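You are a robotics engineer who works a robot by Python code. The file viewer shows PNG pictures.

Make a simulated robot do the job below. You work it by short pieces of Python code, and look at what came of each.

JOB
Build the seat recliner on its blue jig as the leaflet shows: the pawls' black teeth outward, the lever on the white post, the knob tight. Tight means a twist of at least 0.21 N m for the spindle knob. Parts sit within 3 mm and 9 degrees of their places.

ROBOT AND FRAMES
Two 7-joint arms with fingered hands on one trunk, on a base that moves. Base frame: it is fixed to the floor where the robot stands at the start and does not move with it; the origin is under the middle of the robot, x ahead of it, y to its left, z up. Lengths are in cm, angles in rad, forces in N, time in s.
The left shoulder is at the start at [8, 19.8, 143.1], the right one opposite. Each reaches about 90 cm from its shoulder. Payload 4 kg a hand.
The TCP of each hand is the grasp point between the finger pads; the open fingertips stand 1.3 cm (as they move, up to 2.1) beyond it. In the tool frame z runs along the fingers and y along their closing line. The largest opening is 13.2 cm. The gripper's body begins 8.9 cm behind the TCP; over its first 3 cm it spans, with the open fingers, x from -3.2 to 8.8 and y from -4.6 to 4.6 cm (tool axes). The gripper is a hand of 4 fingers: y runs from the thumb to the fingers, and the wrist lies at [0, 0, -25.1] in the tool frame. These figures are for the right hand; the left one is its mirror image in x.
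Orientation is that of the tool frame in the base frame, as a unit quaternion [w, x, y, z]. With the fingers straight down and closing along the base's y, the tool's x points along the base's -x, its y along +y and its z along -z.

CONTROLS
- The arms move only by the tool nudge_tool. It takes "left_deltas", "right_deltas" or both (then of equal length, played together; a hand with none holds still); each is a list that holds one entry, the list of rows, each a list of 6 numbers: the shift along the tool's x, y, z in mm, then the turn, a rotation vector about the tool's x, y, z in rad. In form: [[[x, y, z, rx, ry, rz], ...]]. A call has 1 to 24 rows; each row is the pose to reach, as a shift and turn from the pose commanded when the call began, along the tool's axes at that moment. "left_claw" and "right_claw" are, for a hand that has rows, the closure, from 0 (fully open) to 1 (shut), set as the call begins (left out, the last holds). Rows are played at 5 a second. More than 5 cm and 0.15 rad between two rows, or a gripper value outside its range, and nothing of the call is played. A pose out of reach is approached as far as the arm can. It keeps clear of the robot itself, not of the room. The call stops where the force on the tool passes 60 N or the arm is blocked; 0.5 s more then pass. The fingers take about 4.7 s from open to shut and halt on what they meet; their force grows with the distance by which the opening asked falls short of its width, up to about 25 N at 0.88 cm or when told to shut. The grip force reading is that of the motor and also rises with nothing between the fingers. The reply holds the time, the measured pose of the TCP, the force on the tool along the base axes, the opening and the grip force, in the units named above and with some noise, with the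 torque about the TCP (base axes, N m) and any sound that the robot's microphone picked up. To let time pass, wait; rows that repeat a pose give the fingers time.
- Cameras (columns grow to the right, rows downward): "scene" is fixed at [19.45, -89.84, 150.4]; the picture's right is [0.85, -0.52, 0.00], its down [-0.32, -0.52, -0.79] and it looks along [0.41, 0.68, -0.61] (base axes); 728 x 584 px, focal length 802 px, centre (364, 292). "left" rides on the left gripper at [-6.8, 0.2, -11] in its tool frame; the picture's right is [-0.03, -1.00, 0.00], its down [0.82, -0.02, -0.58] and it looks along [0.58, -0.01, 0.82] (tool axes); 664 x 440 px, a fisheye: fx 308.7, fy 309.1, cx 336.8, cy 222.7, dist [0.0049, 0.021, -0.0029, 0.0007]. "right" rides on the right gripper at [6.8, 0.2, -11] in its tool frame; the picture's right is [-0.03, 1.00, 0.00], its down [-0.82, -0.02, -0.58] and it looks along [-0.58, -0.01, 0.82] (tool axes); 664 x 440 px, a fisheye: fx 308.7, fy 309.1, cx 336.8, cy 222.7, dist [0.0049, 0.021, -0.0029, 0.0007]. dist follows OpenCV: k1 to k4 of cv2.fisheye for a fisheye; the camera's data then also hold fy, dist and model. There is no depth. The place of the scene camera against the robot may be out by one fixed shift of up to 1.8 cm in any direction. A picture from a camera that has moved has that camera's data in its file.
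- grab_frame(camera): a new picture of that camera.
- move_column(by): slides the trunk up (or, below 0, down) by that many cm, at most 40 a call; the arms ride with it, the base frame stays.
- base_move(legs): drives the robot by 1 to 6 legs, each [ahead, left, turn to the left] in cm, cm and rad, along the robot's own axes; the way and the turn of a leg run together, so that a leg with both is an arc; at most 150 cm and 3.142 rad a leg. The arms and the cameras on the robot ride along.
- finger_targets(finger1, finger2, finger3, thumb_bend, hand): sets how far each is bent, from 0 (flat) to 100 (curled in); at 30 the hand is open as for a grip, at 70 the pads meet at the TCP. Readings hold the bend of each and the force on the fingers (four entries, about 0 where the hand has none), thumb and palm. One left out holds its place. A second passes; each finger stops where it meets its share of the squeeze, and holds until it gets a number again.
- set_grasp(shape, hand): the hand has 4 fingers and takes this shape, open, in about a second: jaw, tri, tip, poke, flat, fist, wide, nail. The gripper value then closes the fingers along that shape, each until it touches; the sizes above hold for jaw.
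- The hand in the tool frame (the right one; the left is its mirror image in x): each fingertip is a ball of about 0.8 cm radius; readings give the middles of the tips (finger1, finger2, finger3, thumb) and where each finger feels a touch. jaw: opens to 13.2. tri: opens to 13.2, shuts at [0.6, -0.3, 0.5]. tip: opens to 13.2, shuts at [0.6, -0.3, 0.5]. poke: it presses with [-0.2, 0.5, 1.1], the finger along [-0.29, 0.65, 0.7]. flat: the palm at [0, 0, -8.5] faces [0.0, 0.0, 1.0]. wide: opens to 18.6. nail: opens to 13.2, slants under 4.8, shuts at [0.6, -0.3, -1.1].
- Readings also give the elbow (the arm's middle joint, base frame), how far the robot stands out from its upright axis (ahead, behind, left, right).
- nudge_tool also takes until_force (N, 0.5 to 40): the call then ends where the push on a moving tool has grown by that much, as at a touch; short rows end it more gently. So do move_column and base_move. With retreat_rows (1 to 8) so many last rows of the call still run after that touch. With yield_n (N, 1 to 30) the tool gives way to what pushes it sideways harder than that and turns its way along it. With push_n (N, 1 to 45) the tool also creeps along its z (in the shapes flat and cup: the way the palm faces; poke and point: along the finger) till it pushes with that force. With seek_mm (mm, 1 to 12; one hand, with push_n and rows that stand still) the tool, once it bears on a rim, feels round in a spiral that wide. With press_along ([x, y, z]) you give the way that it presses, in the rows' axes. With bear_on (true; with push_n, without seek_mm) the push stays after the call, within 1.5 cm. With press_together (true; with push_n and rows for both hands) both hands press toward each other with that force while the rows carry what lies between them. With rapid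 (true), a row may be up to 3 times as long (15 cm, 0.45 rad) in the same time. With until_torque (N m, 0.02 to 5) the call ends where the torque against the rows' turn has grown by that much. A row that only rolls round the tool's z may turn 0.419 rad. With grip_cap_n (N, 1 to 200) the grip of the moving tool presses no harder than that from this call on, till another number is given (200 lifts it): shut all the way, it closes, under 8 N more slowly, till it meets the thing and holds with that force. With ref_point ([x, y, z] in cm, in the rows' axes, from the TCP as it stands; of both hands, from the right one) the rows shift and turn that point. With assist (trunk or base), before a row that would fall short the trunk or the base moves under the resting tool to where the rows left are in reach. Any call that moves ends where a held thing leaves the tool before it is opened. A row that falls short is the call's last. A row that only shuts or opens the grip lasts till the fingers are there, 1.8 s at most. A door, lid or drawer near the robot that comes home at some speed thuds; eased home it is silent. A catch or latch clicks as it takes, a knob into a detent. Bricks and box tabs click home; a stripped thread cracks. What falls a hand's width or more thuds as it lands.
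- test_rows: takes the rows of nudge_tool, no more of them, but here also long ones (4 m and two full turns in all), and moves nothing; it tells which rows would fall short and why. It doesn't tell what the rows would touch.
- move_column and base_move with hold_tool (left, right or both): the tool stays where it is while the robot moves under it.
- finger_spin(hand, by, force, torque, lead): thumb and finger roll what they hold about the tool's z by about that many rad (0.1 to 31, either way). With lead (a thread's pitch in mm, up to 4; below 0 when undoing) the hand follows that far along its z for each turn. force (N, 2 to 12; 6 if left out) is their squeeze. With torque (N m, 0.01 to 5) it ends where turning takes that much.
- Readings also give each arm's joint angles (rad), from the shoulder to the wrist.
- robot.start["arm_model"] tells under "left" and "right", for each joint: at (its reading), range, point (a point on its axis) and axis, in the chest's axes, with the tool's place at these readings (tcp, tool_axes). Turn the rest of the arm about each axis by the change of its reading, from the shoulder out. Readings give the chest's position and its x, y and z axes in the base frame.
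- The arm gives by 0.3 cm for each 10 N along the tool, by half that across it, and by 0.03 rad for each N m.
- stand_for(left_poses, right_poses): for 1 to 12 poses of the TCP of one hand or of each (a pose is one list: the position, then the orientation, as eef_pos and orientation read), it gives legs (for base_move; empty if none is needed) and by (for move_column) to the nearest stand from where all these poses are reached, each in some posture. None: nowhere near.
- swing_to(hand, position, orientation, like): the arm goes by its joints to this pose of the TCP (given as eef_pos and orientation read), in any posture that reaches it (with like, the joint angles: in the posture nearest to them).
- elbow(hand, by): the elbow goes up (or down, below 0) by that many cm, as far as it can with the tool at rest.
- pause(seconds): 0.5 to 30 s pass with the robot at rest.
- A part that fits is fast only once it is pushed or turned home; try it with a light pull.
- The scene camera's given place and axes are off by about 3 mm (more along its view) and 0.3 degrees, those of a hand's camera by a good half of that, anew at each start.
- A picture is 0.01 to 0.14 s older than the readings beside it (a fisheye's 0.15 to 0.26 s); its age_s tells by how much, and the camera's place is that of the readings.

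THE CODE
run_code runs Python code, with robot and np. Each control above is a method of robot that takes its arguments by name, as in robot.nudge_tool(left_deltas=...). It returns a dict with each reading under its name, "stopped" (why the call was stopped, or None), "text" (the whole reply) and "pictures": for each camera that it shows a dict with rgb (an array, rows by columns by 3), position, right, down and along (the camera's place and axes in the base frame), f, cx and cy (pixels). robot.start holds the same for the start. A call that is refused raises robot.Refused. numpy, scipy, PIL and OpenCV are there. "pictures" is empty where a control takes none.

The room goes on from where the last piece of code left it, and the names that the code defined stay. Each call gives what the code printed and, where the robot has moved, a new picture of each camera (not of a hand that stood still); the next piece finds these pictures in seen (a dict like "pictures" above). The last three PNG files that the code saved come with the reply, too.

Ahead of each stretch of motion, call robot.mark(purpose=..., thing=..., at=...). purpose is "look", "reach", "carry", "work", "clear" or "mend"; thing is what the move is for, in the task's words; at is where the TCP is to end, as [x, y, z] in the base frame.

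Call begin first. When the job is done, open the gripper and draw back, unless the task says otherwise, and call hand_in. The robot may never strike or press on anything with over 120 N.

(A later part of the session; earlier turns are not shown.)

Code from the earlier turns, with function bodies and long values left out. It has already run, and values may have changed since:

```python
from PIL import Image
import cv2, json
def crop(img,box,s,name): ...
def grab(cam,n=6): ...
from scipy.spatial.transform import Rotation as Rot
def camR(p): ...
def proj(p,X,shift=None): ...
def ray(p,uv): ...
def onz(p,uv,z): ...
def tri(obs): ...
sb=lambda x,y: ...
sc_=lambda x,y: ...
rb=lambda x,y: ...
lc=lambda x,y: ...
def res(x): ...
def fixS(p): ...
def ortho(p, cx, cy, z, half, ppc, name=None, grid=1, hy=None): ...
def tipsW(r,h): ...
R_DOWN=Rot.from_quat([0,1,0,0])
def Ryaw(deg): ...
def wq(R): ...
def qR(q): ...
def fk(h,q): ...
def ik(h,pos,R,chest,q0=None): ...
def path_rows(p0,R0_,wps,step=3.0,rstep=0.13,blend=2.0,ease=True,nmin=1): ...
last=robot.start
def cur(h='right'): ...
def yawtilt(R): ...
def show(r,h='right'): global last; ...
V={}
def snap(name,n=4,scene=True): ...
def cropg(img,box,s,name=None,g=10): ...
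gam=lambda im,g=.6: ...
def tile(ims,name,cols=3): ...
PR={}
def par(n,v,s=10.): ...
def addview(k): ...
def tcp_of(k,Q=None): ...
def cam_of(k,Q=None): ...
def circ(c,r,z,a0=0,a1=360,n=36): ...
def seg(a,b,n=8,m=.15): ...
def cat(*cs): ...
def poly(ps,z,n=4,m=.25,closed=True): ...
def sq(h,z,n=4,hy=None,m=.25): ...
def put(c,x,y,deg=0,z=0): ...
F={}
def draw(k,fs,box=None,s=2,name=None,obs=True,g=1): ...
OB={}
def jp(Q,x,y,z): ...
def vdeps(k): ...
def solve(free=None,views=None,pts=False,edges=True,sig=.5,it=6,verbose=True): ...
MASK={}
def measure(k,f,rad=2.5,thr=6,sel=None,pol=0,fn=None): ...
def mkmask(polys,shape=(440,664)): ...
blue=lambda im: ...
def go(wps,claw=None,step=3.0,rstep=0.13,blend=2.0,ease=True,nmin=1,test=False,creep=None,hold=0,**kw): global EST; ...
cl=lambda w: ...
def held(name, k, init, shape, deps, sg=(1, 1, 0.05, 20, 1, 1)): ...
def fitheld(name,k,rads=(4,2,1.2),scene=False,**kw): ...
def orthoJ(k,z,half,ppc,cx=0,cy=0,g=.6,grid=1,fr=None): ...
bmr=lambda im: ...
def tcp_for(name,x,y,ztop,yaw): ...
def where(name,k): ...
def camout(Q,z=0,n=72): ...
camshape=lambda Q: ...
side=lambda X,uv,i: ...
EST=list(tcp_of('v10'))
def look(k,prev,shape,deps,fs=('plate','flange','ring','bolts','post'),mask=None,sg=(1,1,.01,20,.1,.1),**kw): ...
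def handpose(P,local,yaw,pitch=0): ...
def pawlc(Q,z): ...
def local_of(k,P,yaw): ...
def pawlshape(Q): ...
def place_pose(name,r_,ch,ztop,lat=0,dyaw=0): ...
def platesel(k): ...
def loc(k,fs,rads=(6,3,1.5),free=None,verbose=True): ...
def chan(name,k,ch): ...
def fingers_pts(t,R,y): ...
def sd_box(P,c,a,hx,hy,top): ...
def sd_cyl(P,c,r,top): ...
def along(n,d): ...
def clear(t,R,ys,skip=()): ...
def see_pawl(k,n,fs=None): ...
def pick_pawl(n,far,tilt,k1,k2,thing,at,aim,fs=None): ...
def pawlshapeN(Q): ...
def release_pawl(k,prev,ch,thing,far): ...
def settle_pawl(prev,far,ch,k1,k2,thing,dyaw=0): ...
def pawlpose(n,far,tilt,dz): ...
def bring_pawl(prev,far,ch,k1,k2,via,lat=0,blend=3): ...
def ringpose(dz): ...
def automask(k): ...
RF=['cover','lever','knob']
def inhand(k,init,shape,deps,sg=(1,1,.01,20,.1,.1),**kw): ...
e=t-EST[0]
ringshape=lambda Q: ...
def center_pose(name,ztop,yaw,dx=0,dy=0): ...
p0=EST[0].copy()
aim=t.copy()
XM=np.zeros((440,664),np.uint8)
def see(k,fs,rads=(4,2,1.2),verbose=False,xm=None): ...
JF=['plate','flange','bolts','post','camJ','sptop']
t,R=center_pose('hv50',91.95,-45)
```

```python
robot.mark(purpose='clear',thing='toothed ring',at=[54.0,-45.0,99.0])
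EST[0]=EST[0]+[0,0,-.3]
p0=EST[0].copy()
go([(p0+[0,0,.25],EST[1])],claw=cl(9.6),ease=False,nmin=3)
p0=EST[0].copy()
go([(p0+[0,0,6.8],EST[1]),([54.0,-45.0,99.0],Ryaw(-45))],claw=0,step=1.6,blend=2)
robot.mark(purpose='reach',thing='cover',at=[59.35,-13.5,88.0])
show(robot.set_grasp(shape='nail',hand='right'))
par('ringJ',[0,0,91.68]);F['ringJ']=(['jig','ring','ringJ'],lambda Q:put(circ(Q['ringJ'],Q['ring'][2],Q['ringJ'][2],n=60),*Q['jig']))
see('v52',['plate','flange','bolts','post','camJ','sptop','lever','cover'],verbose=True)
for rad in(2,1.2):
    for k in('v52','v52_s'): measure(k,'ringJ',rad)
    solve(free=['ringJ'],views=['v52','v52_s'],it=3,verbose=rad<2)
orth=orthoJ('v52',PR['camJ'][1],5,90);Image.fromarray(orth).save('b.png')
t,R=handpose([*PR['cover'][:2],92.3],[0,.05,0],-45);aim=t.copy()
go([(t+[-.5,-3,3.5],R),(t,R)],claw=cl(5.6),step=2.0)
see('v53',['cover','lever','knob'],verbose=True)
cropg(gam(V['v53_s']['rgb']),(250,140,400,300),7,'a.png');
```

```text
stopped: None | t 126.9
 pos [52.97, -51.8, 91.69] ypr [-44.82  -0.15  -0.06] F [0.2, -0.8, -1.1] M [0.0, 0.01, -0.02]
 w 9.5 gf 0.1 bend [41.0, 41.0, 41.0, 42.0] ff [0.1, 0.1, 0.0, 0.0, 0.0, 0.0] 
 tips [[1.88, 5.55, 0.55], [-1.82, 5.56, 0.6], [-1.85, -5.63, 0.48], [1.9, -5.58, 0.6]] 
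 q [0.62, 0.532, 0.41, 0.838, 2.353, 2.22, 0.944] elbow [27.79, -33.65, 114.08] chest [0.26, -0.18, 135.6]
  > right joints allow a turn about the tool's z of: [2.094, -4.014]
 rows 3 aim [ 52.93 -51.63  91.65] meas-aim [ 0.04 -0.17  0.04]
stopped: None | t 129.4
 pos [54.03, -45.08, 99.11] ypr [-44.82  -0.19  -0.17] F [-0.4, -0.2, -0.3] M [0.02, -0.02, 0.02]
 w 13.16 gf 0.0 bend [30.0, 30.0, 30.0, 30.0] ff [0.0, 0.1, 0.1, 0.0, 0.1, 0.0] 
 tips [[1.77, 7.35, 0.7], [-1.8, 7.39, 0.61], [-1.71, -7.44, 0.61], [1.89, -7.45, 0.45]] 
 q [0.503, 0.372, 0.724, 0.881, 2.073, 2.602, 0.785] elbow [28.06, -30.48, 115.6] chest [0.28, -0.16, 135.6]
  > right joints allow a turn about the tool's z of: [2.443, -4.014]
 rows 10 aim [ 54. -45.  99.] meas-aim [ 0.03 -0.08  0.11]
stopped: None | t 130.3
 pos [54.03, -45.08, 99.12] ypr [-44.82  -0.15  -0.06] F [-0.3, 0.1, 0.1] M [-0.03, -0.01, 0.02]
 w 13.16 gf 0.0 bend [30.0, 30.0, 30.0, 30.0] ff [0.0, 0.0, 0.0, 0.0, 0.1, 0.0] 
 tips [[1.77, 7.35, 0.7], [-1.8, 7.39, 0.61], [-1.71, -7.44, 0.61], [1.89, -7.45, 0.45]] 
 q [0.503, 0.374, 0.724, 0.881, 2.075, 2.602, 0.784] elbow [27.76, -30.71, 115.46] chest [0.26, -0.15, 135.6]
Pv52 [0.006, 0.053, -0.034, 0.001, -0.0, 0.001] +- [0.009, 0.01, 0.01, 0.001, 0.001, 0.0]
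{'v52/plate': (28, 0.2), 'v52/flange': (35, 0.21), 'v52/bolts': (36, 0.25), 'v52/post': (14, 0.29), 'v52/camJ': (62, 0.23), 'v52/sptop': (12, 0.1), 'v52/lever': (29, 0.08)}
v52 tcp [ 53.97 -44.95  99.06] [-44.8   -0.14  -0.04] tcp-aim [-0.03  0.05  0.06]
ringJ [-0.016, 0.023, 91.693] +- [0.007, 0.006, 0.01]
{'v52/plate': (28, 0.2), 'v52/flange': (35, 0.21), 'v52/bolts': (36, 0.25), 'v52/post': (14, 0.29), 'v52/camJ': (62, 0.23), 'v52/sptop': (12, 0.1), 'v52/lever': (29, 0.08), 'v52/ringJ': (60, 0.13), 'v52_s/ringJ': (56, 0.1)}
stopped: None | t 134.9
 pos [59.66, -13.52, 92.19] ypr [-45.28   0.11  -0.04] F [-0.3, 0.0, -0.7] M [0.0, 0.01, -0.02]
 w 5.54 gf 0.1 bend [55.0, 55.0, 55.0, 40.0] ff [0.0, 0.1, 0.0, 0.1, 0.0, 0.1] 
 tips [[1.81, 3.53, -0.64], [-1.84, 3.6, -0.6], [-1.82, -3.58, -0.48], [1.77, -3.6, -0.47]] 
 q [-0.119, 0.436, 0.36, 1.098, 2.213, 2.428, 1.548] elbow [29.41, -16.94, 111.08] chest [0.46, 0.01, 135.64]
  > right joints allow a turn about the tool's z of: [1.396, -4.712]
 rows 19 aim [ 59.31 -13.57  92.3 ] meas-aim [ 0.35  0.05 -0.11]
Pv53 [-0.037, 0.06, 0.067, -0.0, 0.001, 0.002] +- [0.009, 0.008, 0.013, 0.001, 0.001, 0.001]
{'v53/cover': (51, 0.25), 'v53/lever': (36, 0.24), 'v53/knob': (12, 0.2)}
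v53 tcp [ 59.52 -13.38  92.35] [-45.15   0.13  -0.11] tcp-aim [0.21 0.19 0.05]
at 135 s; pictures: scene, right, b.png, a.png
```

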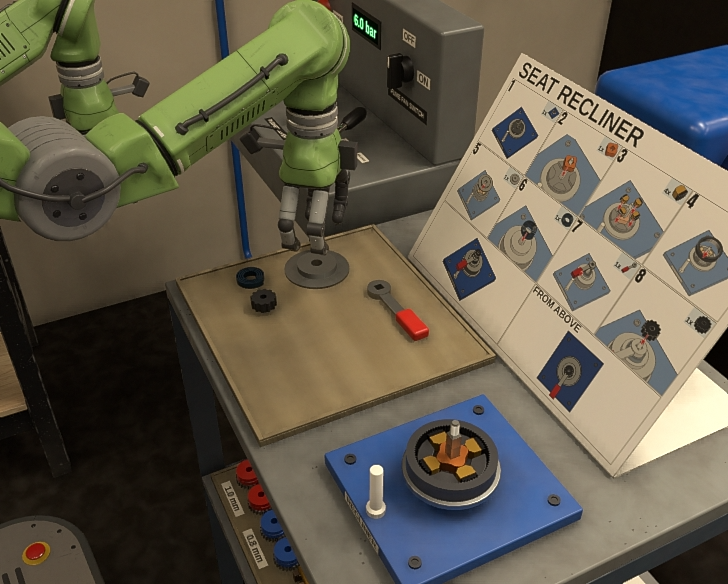

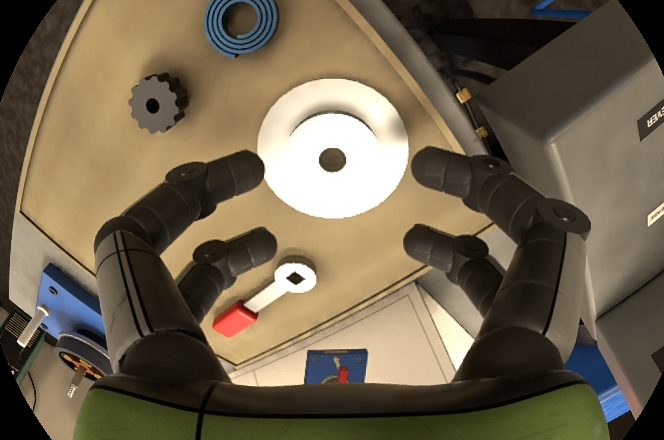

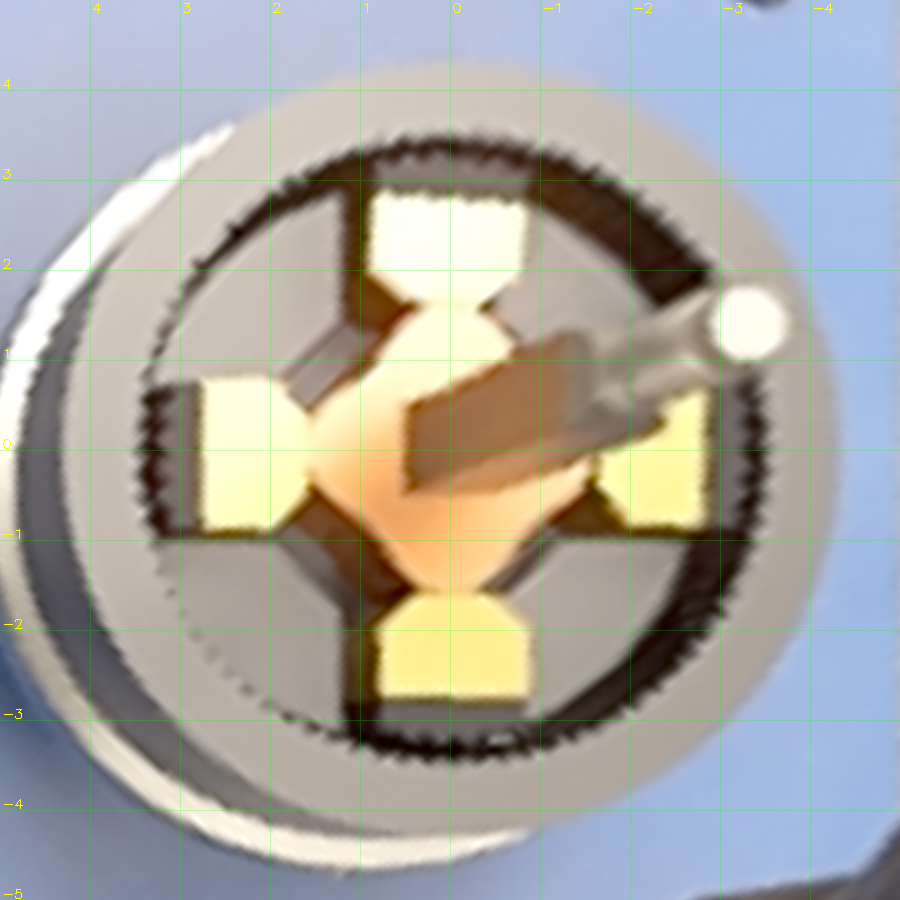

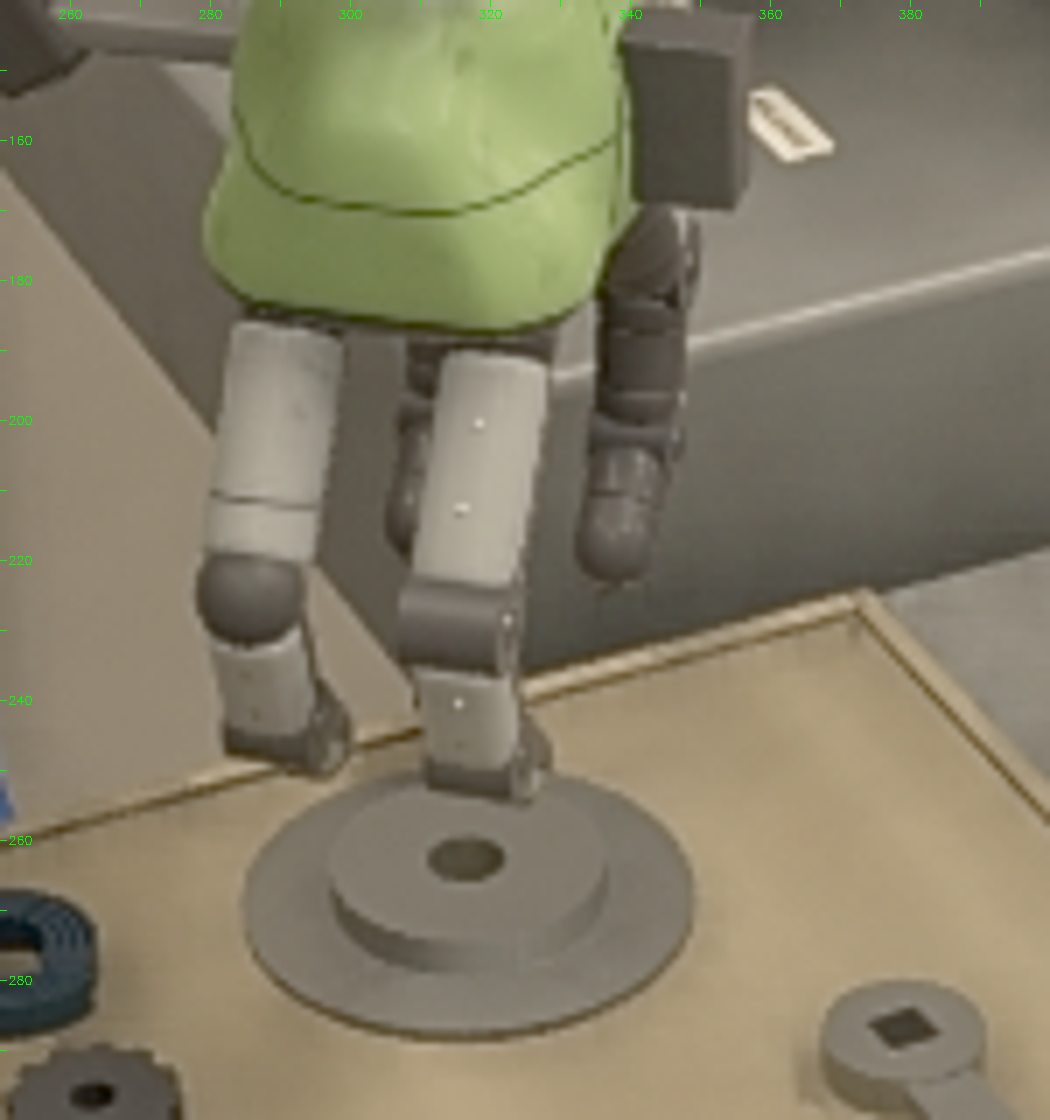

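```python
print(tri([(cam_of('v53'),(553,143)),(cam_of('s0'),(316,198))]))
par('boss',[2.58]);F['boss']=(['cover','boss'],lambda Q:circ(Q['cover'],Q['boss'][0],Q['cover'][5],n=40))
for k in('v5','v40','v46'): measure(k,'boss',2,thr=4)
solve(free=['boss'],verbose=False,it=2);print(PR['boss'])
EST[0]=(EST[0]+aim)/2
t,R=handpose([*PR['cover'][:2],88.5],[-.05,.05,0],-45);aim=t.copy()
go([(t+[0,0,2],R),(t,R)],claw=cl(4.8),step=.5,blend=.5,until_force=3)
see('v54',['cover','lever','knob'],verbose=True)
```

```text
(array([64.54, -4.39, 91.67]), [array([-2. , -1.8]), array([ 0.5, -0.7])])
[2.59]
stopped: None | t 137.4
 pos [59.48, -13.66, 88.6] ypr [-45.18   0.15   0.06] F [0.7, -0.2, 0.3] M [0.03, 0.01, 0.01]
 w 4.88 gf 0.0 bend [59.0, 59.0, 59.0, 43.0] ff [0.0, 0.0, 0.1, 0.0, 0.0, 0.0] 
 tips [[1.79, 3.19, -1.06], [-1.77, 3.17, -1.11], [-1.83, -3.24, -1.05], [1.82, -3.19, -1.04]] 
 q [-0.115, 0.45, 0.267, 1.091, 2.321, 2.272, 1.653] elbow [28.89, -17.33, 110.19] chest [0.45, 0.0, 135.64]
  > right joints allow a turn about the tool's z of: [1.396, -4.887]
 rows 10 aim [ 59.35 -13.61  88.5 ] meas-aim [ 0.13 -0.05  0.1 ]
Pv54 [-0.08, -0.113, 0.059, -0.0, 0.001, 0.001] +- [0.006, 0.006, 0.01, 0.001, 0.001, 0.001]
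{'v54/cover': (45, 0.38), 'v54/lever': (36, 0.21), 'v54/knob': (12, 0.2)}
v54 tcp [ 59.36 -13.77  88.67] [-45.11   0.16  -0.06] tcp-aim [ 0.02 -0.16  0.17]
at 137 s; pictures: scene, right
```

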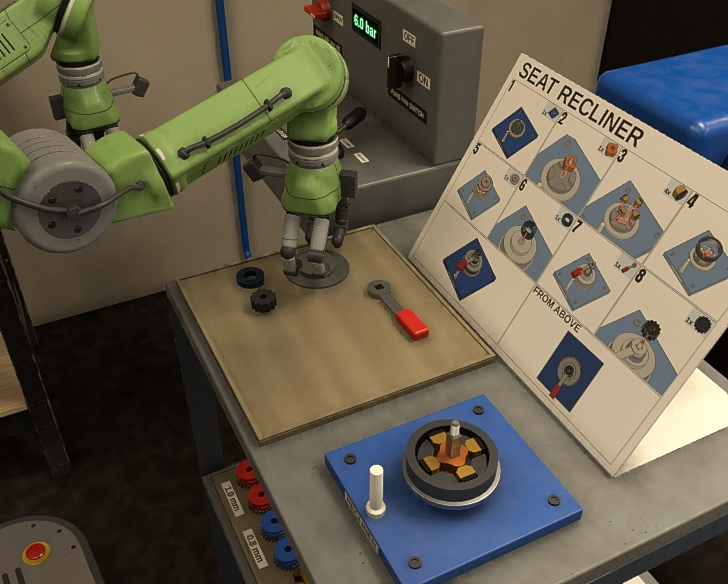

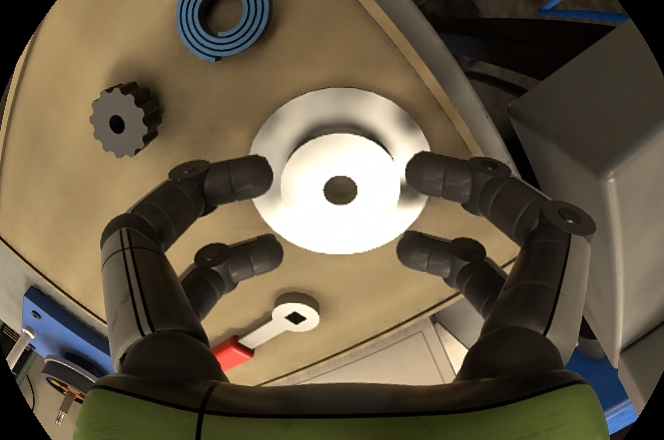

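```python
EST[0]=(EST[0]+aim)/2
t,R=handpose([*PR['cover'][:2],87.45],[-.05,.05,0],-45)
go([(t+[0,0,.7],R),(t,R)],step=.3,blend=.2,creep=(.8,.1),until_force=3)
see('v55',['cover','lever','knob'],verbose=True)
draw('v55',['cover','boss'],(170,40,510,320),3.6,'a.png',g=1);cropg(gam(V['v55_s']['rgb']),(250,170,400,300),7,'b.png');
```

```text
stopped: stopped in row 14 (right hand): the force on the tool changed by as much as was asked; the commanded pose now lies on the row's line, as far along as the tool got | t 140.7
 pos [59.47, -13.61, 86.97] ypr [-45.18   0.15   0.06] F [-0.2, -0.1, -0.4] M [-0.01, 0.02, 0.02]
 w 4.88 gf 0.0 bend [59.0, 59.0, 59.0, 43.0] ff [0.1, 0.2, 0.0, 0.0, 0.1, 0.0] 
 tips [[1.79, 3.19, -1.06], [-1.77, 3.17, -1.11], [-1.83, -3.24, -1.05], [1.82, -3.19, -1.04]] 
 q [-0.117, 0.461, 0.229, 1.075, 2.367, 2.201, 1.698] elbow [28.87, -17.37, 110.09] chest [0.45, 0.01, 135.64]
  > right joints allow a turn about the tool's z of: [1.222, -4.887]
  > stopped in row 14 (right hand): the force on the tool changed by as much as was asked; the commanded pose now lies on the row's line, as far along as the tool got
 rows 14 aim [ 59.35 -13.61  86.65] meas-aim [ 0.12 -0.    0.32]
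Pv55 [-0.082, -0.007, 0.051, 0.0, 0.001, 0.0] +- [0.005, 0.006, 0.009, 0.001, 0.001, 0.001]
{'v55/cover': (37, 0.22), 'v55/lever': (36, 0.11), 'v55/knob': (12, 0.22)}
v55 tcp [ 59.38 -13.65  87.01] [-45.13   0.16  -0.04] tcp-aim [-0.09 -0.04  0.04]
at 141 s; pictures: scene, right, a.png, b.png
```

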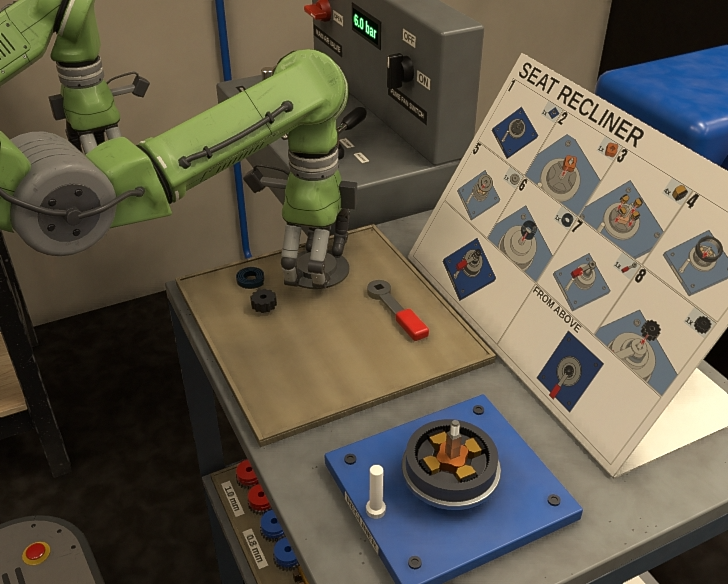

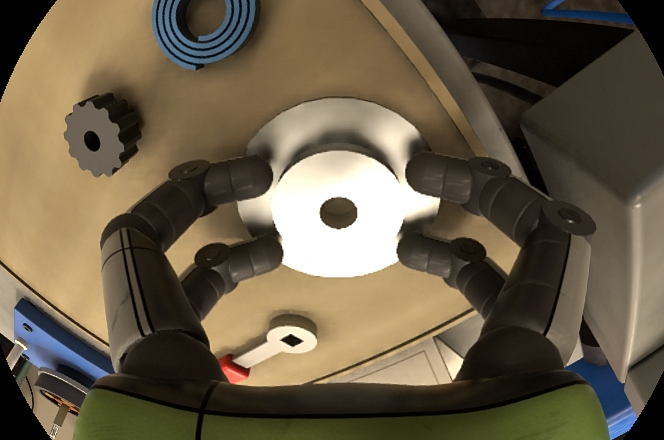

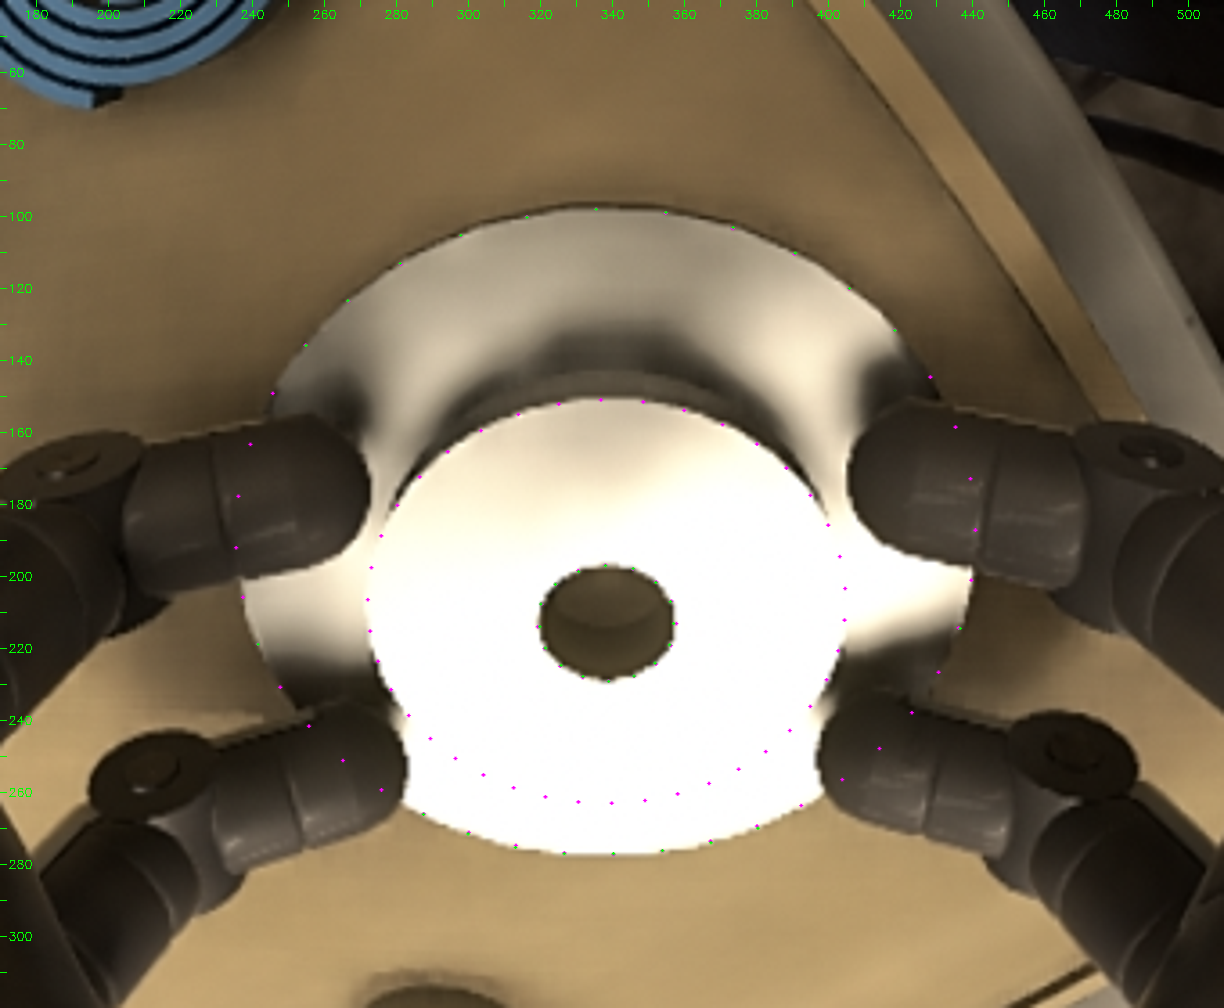

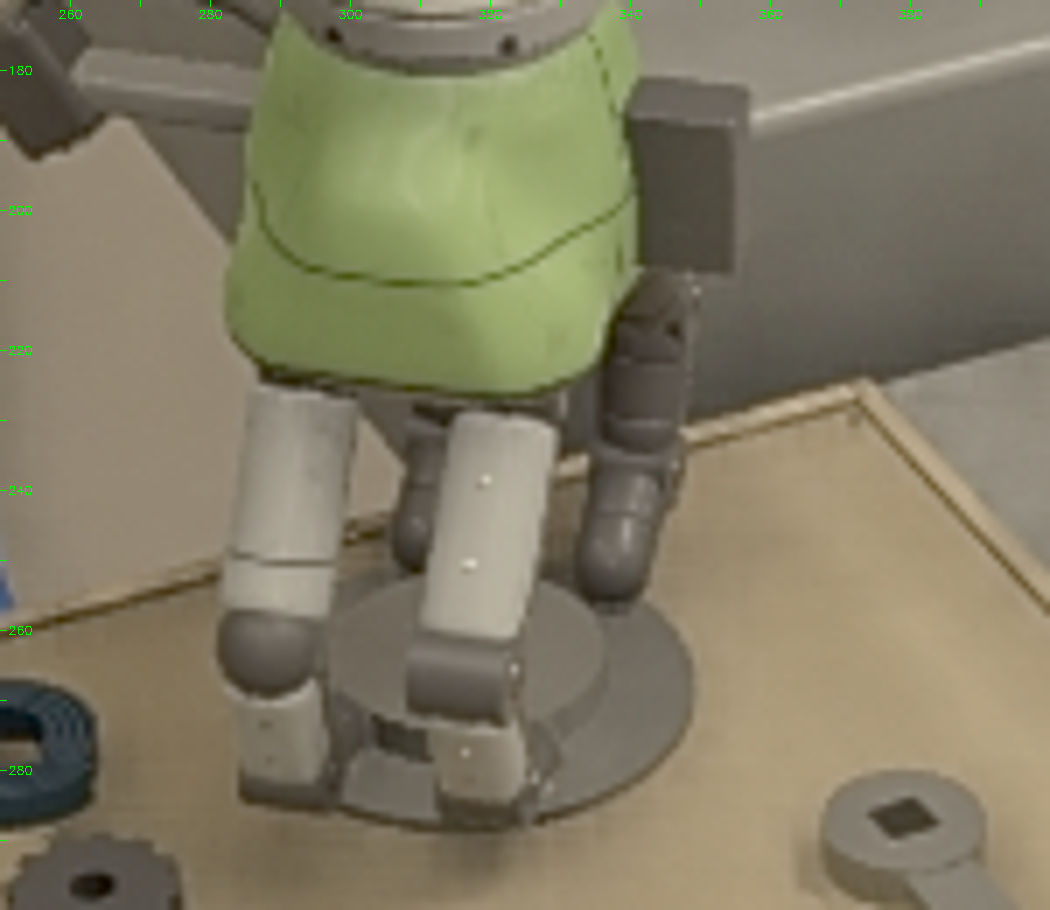

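```python
go([(EST[0]+[0,0,-.1],EST[1])],claw=1,ease=False,hold=4,grip_cap_n=12)
see('v56',['lever','knob','cover'])
covshape=lambda Q:cat(circ((0,0),Q['cover'][4],0,n=40),circ((0,0),Q['cover'][2],Q['cover'][3]-Q['cover'][5],n=60))
inhand('v56',local_of('v56',PR['cover'][[0,1,5]],-45),covshape,['cover'],sg=(1,1,.05,.001,.3,.3),rads=(3,2,1.2));OB.pop(('v56','cover'))
if min(np.array(last['right_finger forces'])[[0,1,2,4]])>1.5:
    robot.mark(purpose='carry',thing='cover',at=[52.9,-51.5,91.7])
    go([(EST[0]+[0,0,1.8],EST[1])],step=.7)
    see('v57',['lever','knob'])
    inhand('v57','hv56',covshape,['cover'],sg=(1,1,.3,.001,3,3),rads=(4,2,1.2))
```

```text
stopped: None | t 141.9
 pos [59.42, -13.54, 86.91] ypr [-45.18   0.15   0.06] F [1.9, 0.7, 2.9] M [-0.01, 0.04, 0.02]
 w 3.62 gf 12.5 bend [64.0, 65.0, 64.0, 47.0] ff [9.9, 10.5, 9.6, 0.0, 9.4, 0.1] 
 tips [[1.83, 2.62, -1.11], [-1.83, 2.41, -1.16], [-1.86, -2.57, -1.08], [1.92, -2.71, -1.12]] 
 q [-0.117, 0.463, 0.225, 1.073, 2.368, 2.196, 1.702] elbow [28.87, -17.37, 110.09] chest [0.45, 0.03, 135.65]
  > left_mean force: [-0.22, 0.2, 0.08]
  > right_mean force: [0.24, -0.1, 2.28]
  > right_touch: [[1.49, 2.06, -0.65], [-1.39, 1.98, -0.55], [-1.38, -2.1, -0.61], [1.46, -2.17, -0.41]]
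  > right joints allow a turn about the tool's z of: [1.222, -4.887]
 rows 5 aim [ 59.38 -13.65  86.91] meas-aim [ 0.04  0.11 -0.  ]
v56 tcp [ 59.39 -13.61  86.93] [-45.03   0.08   0.04] tcp-aim [0.01 0.03 0.02]
hv56 [-0.094, 0.035, 1.08, 0.027, -0.239, 0.056]
in jig frame [2.942, 38.418, 88.011] yaw -39.71 tilt [-0.16  0.09]
stopped: None | t 143.4
 pos [59.31, -13.78, 88.68] ypr [-45.18   0.15   0.06] F [-0.2, 0.8, -2.1] M [-0.04, -0.02, 0.03]
 w 3.48 gf 11.7 bend [64.0, 65.0, 64.0, 48.0] ff [10.2, 9.5, 10.3, 0.0, 8.4, 0.1] 
 tips [[1.83, 2.62, -1.11], [-1.85, 2.49, -1.14], [-1.86, -2.57, -1.08], [1.93, -2.57, -1.12]] 
 q [-0.117, 0.442, 0.274, 1.1, 2.314, 2.283, 1.646] elbow [28.76, -17.18, 110.05] chest [0.5, -0.02, 135.64]
  > right_touch: [[1.55, 2.08, -0.58], [-1.38, 2.06, -0.5], [-1.34, -2.09, -0.58], [1.53, -2.23, -0.52]]
  > right joints allow a turn about the tool's z of: [1.396, -4.712]
 rows 5 aim [ 59.39 -13.61  88.73] meas-aim [-0.08 -0.17 -0.05]
v57 tcp [ 59.28 -13.77  88.7 ] [-45.14   0.15  -0.02] tcp-aim [-0.11 -0.15 -0.03]
hv57 [-0.102, 0.017, 1.045, 0.027, -0.725, 0.587]
in jig frame [2.829, 38.246, 89.742] yaw -39.83 tilt [-0.58  0.57]
at 143 s; pictures: scene, right, a.png
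```

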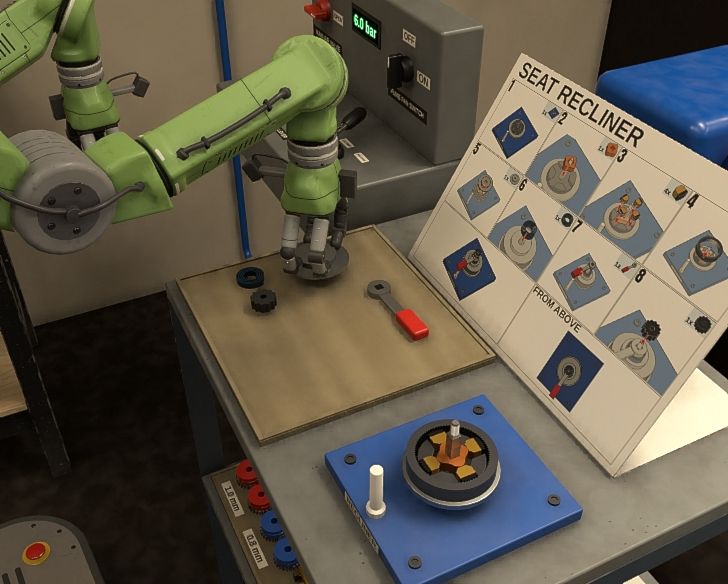

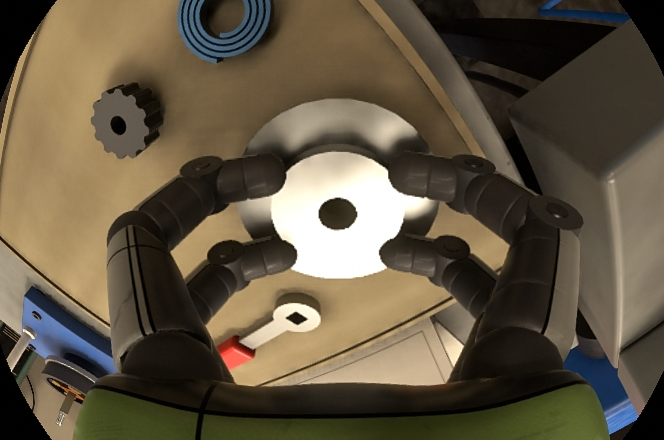

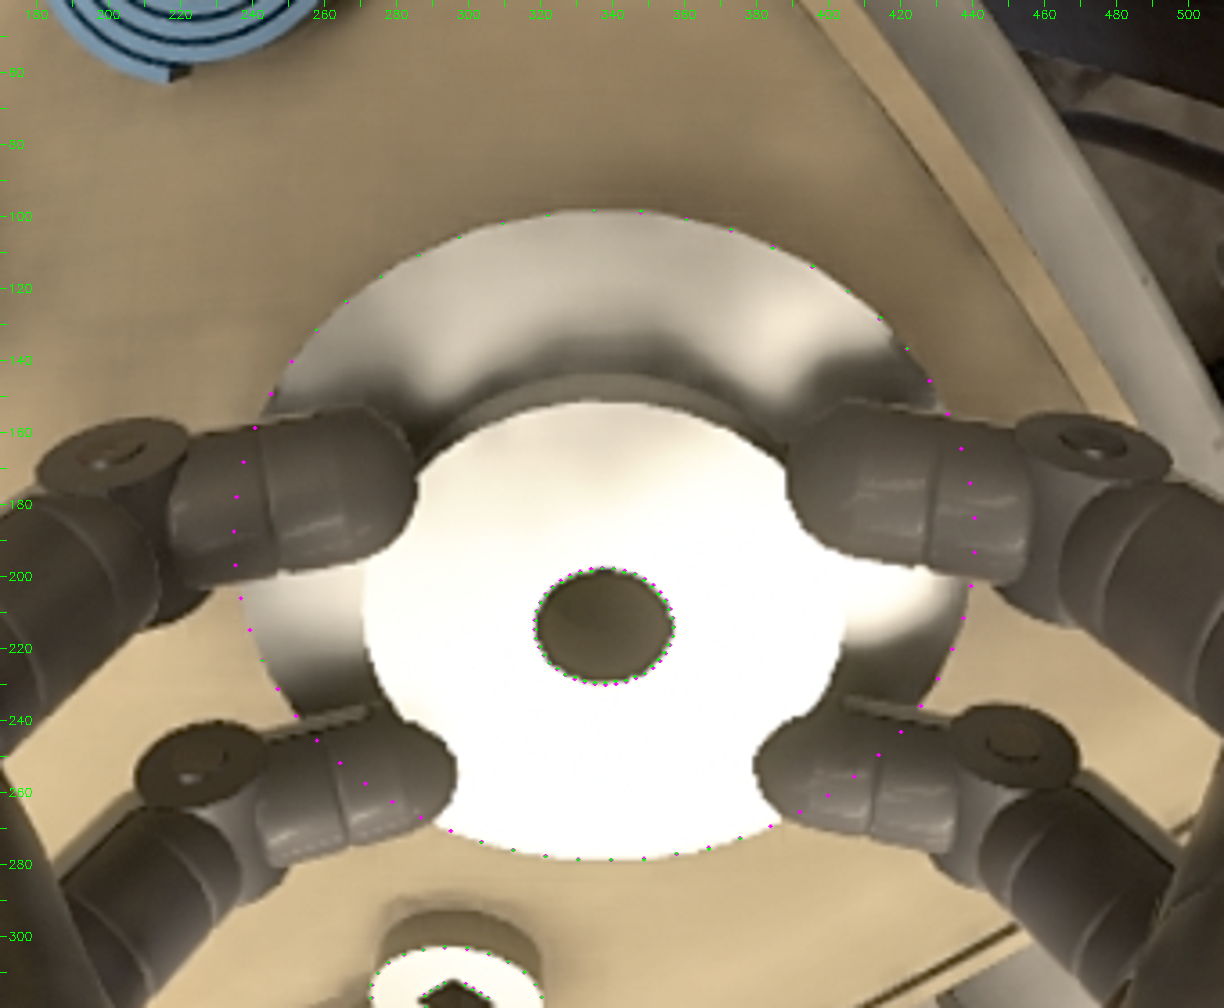

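```python
inhand('v57','hv56',covshape,['cover'],sg=(1,1,.05,.001,.2,.2),rads=(2,1.2))
t,R=center_pose('hv57',97.6,-45);p0=EST[0].copy();aim=t.copy()
EST[0]=(EST[0]+[59.39,-13.61,88.73])/2
go([(p0+[-.5,-3,4.5],None),(t+[.4,2.5,2.0],R),(t+[0,0,1],R),(t,R)],step=2.2,blend=3)
XM=np.zeros((440,664),np.uint8);cv2.ellipse(XM,(338,188),(106,95),0,0,360,1,-1)
JF=['plate','flange','bolts','post','ringJ']
see('v58',JF,verbose=True,xm=XM)
inhand('v58','hv57',covshape,['cover'],sg=(1,1,.05,.001,.3,.3),rads=(3,2,1.2));
```

```text
hv57 [-0.105, 0.018, 1.055, 0.027, -0.461, 0.157]
in jig frame [2.828, 38.249, 89.753] yaw -39.83 tilt [-0.31  0.14]
stopped: None | t 148.1
 pos [52.97, -51.75, 96.36] ypr [-45.18   0.24   0.27] F [-0.2, 0.6, -2.2] M [-0.01, 0.01, -0.04]
 w 3.48 gf 12.0 bend [64.0, 65.0, 64.0, 48.0] ff [10.8, 10.1, 10.3, 0.0, 8.5, 0.1] 
 tips [[1.83, 2.62, -1.11], [-1.85, 2.49, -1.14], [-1.86, -2.57, -1.08], [1.93, -2.57, -1.12]] 
 q [0.621, 0.553, 0.443, 0.902, 2.21, 2.438, 0.801] elbow [28.19, -34.1, 115.07] chest [0.24, -0.2, 135.59]
  > right_touch: [[1.5, 2.12, -0.57], [-1.42, 2.02, -0.55], [-1.36, -2.13, -0.63], [1.47, -2.25, -0.54]]
  > right joints allow a turn about the tool's z of: [2.269, -4.014]
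 rows 21 aim [ 52.94 -51.59  96.54] meas-aim [ 0.03 -0.16 -0.18]
Pv58 [0.084, 0.06, 0.041, -0.0, -0.001, 0.001] +- [0.008, 0.008, 0.02, 0.001, 0.001, 0.001]
{'v58/plate': (17, 0.22), 'v58/flange': (19, 0.17), 'v58/bolts': (12, 0.23), 'v58/post': (14, 0.1), 'v58/ringJ': (14, 0.18)}
v58 tcp [ 53.02 -51.64  96.34] [-45.11   0.16   0.23] tcp-aim [ 0.09 -0.06 -0.2 ]
hv58 [-0.106, 0.025, 1.04, 0.027, -0.721, 0.294]
in jig frame [0.085, -0.043, 97.383] yaw -39.8 tilt [-0.56  0.52]
at 148 s; pictures: scene, right, a.png
```

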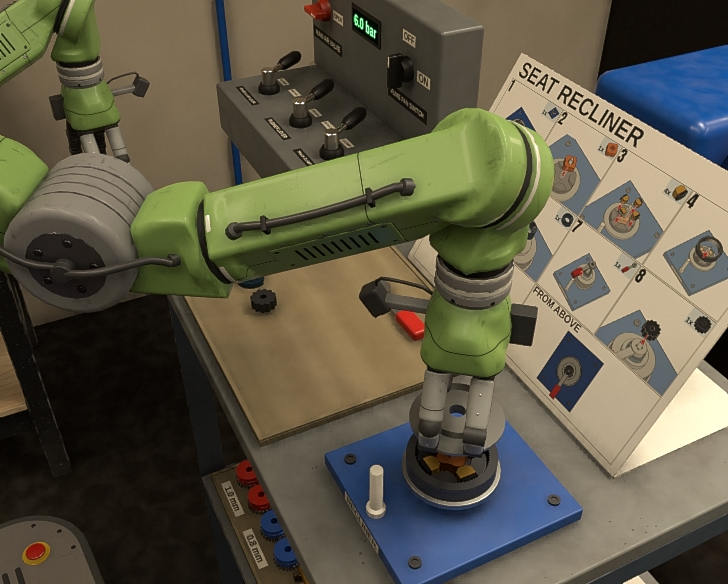

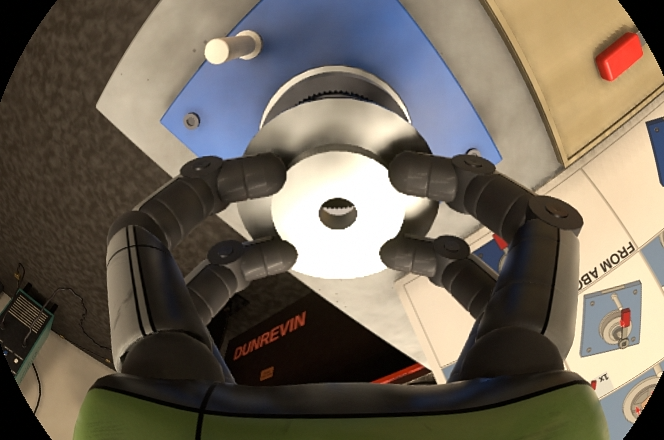

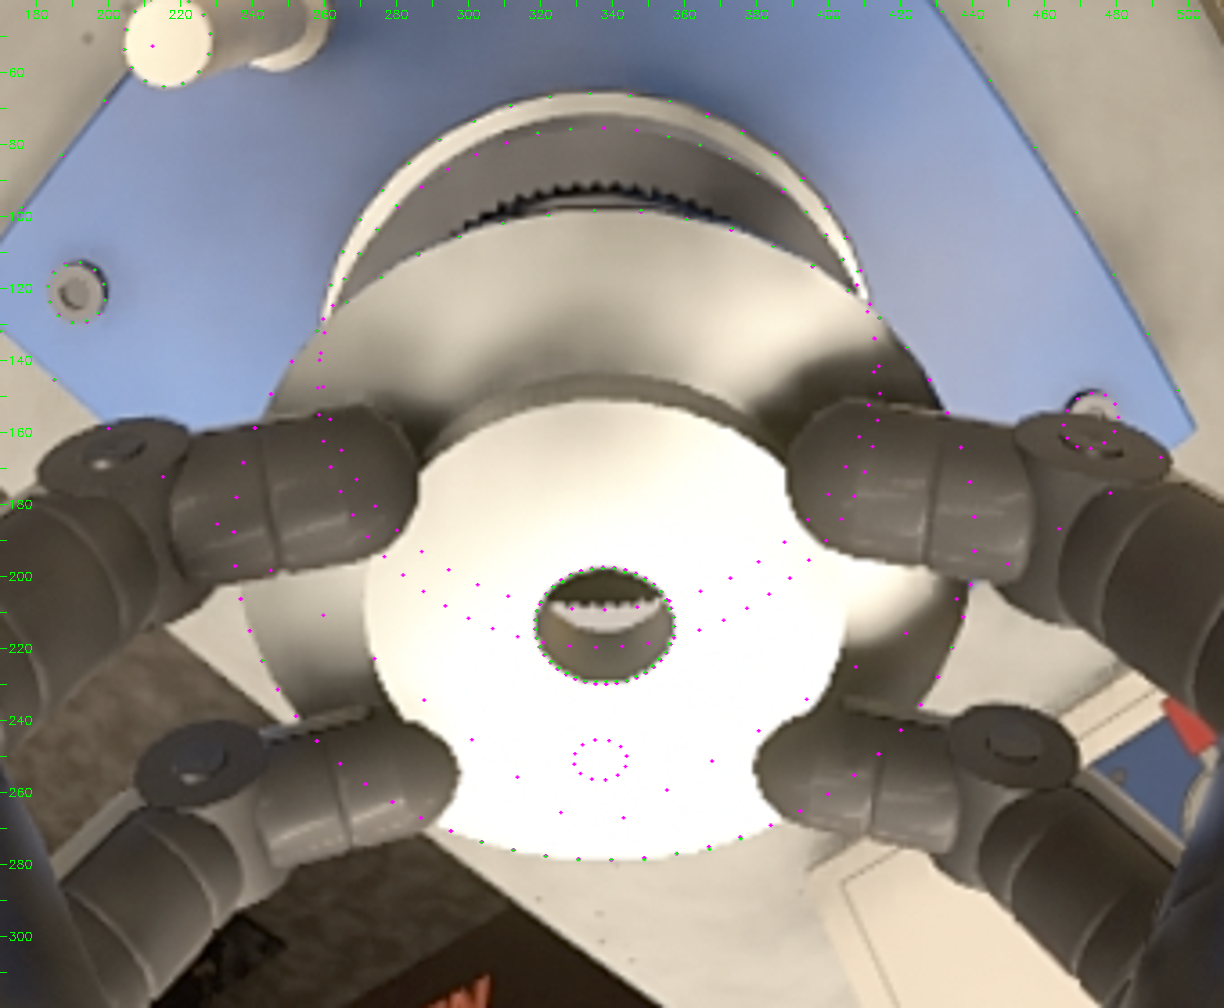

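```python
t,R=center_pose('hv58',95.7,-45);t[:2]=t[:2]*.6+EST[0][:2]*.4
r=go([([t[0],t[1],EST[0][2]-.3],EST[1]),(t,EST[1])],step=.3,blend=.1,until_force=4)
see('v59',JF,xm=XM)
inhand('v59','hv58',covshape,['cover'],sg=(1,1,.05,.001,.3,.3),rads=(3,2,1.2))
t,R=center_pose('hv59',93.1,-45);e=t[:2]-EST[0][:2];print(e)
if not r['stopped'] and np.linalg.norm(e)<.15:
    t[:2]=EST[0][:2]+e*.7
    r=go([([t[0],t[1],EST[0][2]-.15],EST[1]),(t,EST[1])],step=.2,blend=.1,creep=(.6,.1),until_force=5)
    see('v60',JF,xm=XM)
    inhand('v60','hv59',covshape,['cover'],sg=(1,1,.05,.001,.6,.6),rads=(3,2,1.2))
```

```text
stopped: None | t 151.0
 pos [52.88, -51.31, 94.69] ypr [-45.18   0.09   0.21] F [-0.5, 0.1, -2.8] M [0.0, -0.01, 0.0]
 w 3.48 gf 11.6 bend [64.0, 65.0, 64.0, 48.0] ff [11.1, 10.4, 10.9, 0.1, 8.4, 0.0] 
 tips [[1.83, 2.62, -1.11], [-1.85, 2.49, -1.14], [-1.86, -2.57, -1.08], [1.93, -2.57, -1.12]] 
 q [0.616, 0.543, 0.408, 0.922, 2.244, 2.388, 0.841] elbow [27.7, -34.19, 114.57] chest [0.23, -0.21, 135.59]
  > right_touch: [[1.45, 2.12, -0.59], [-1.38, 1.91, -0.46], [-1.37, -2.08, -0.59], [1.54, -2.22, -0.46]]
  > right joints allow a turn about the tool's z of: [2.094, -4.014]
 rows 8 aim [ 52.97 -51.61  94.66] meas-aim [-0.09  0.3   0.03]
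v59 tcp [ 52.85 -51.37  94.69] [-45.09   0.07   0.19] tcp-aim [-0.12  0.24  0.03]
hv59 [-0.112, 0.027, 1.042, 0.027, -1.04, 0.257]
in jig frame [-0.116, 0.221, 95.731] yaw -39.78 tilt [-0.97  0.45]
[ 0.08 -0.22]
at 151 s; pictures: scene, right, a.png
```

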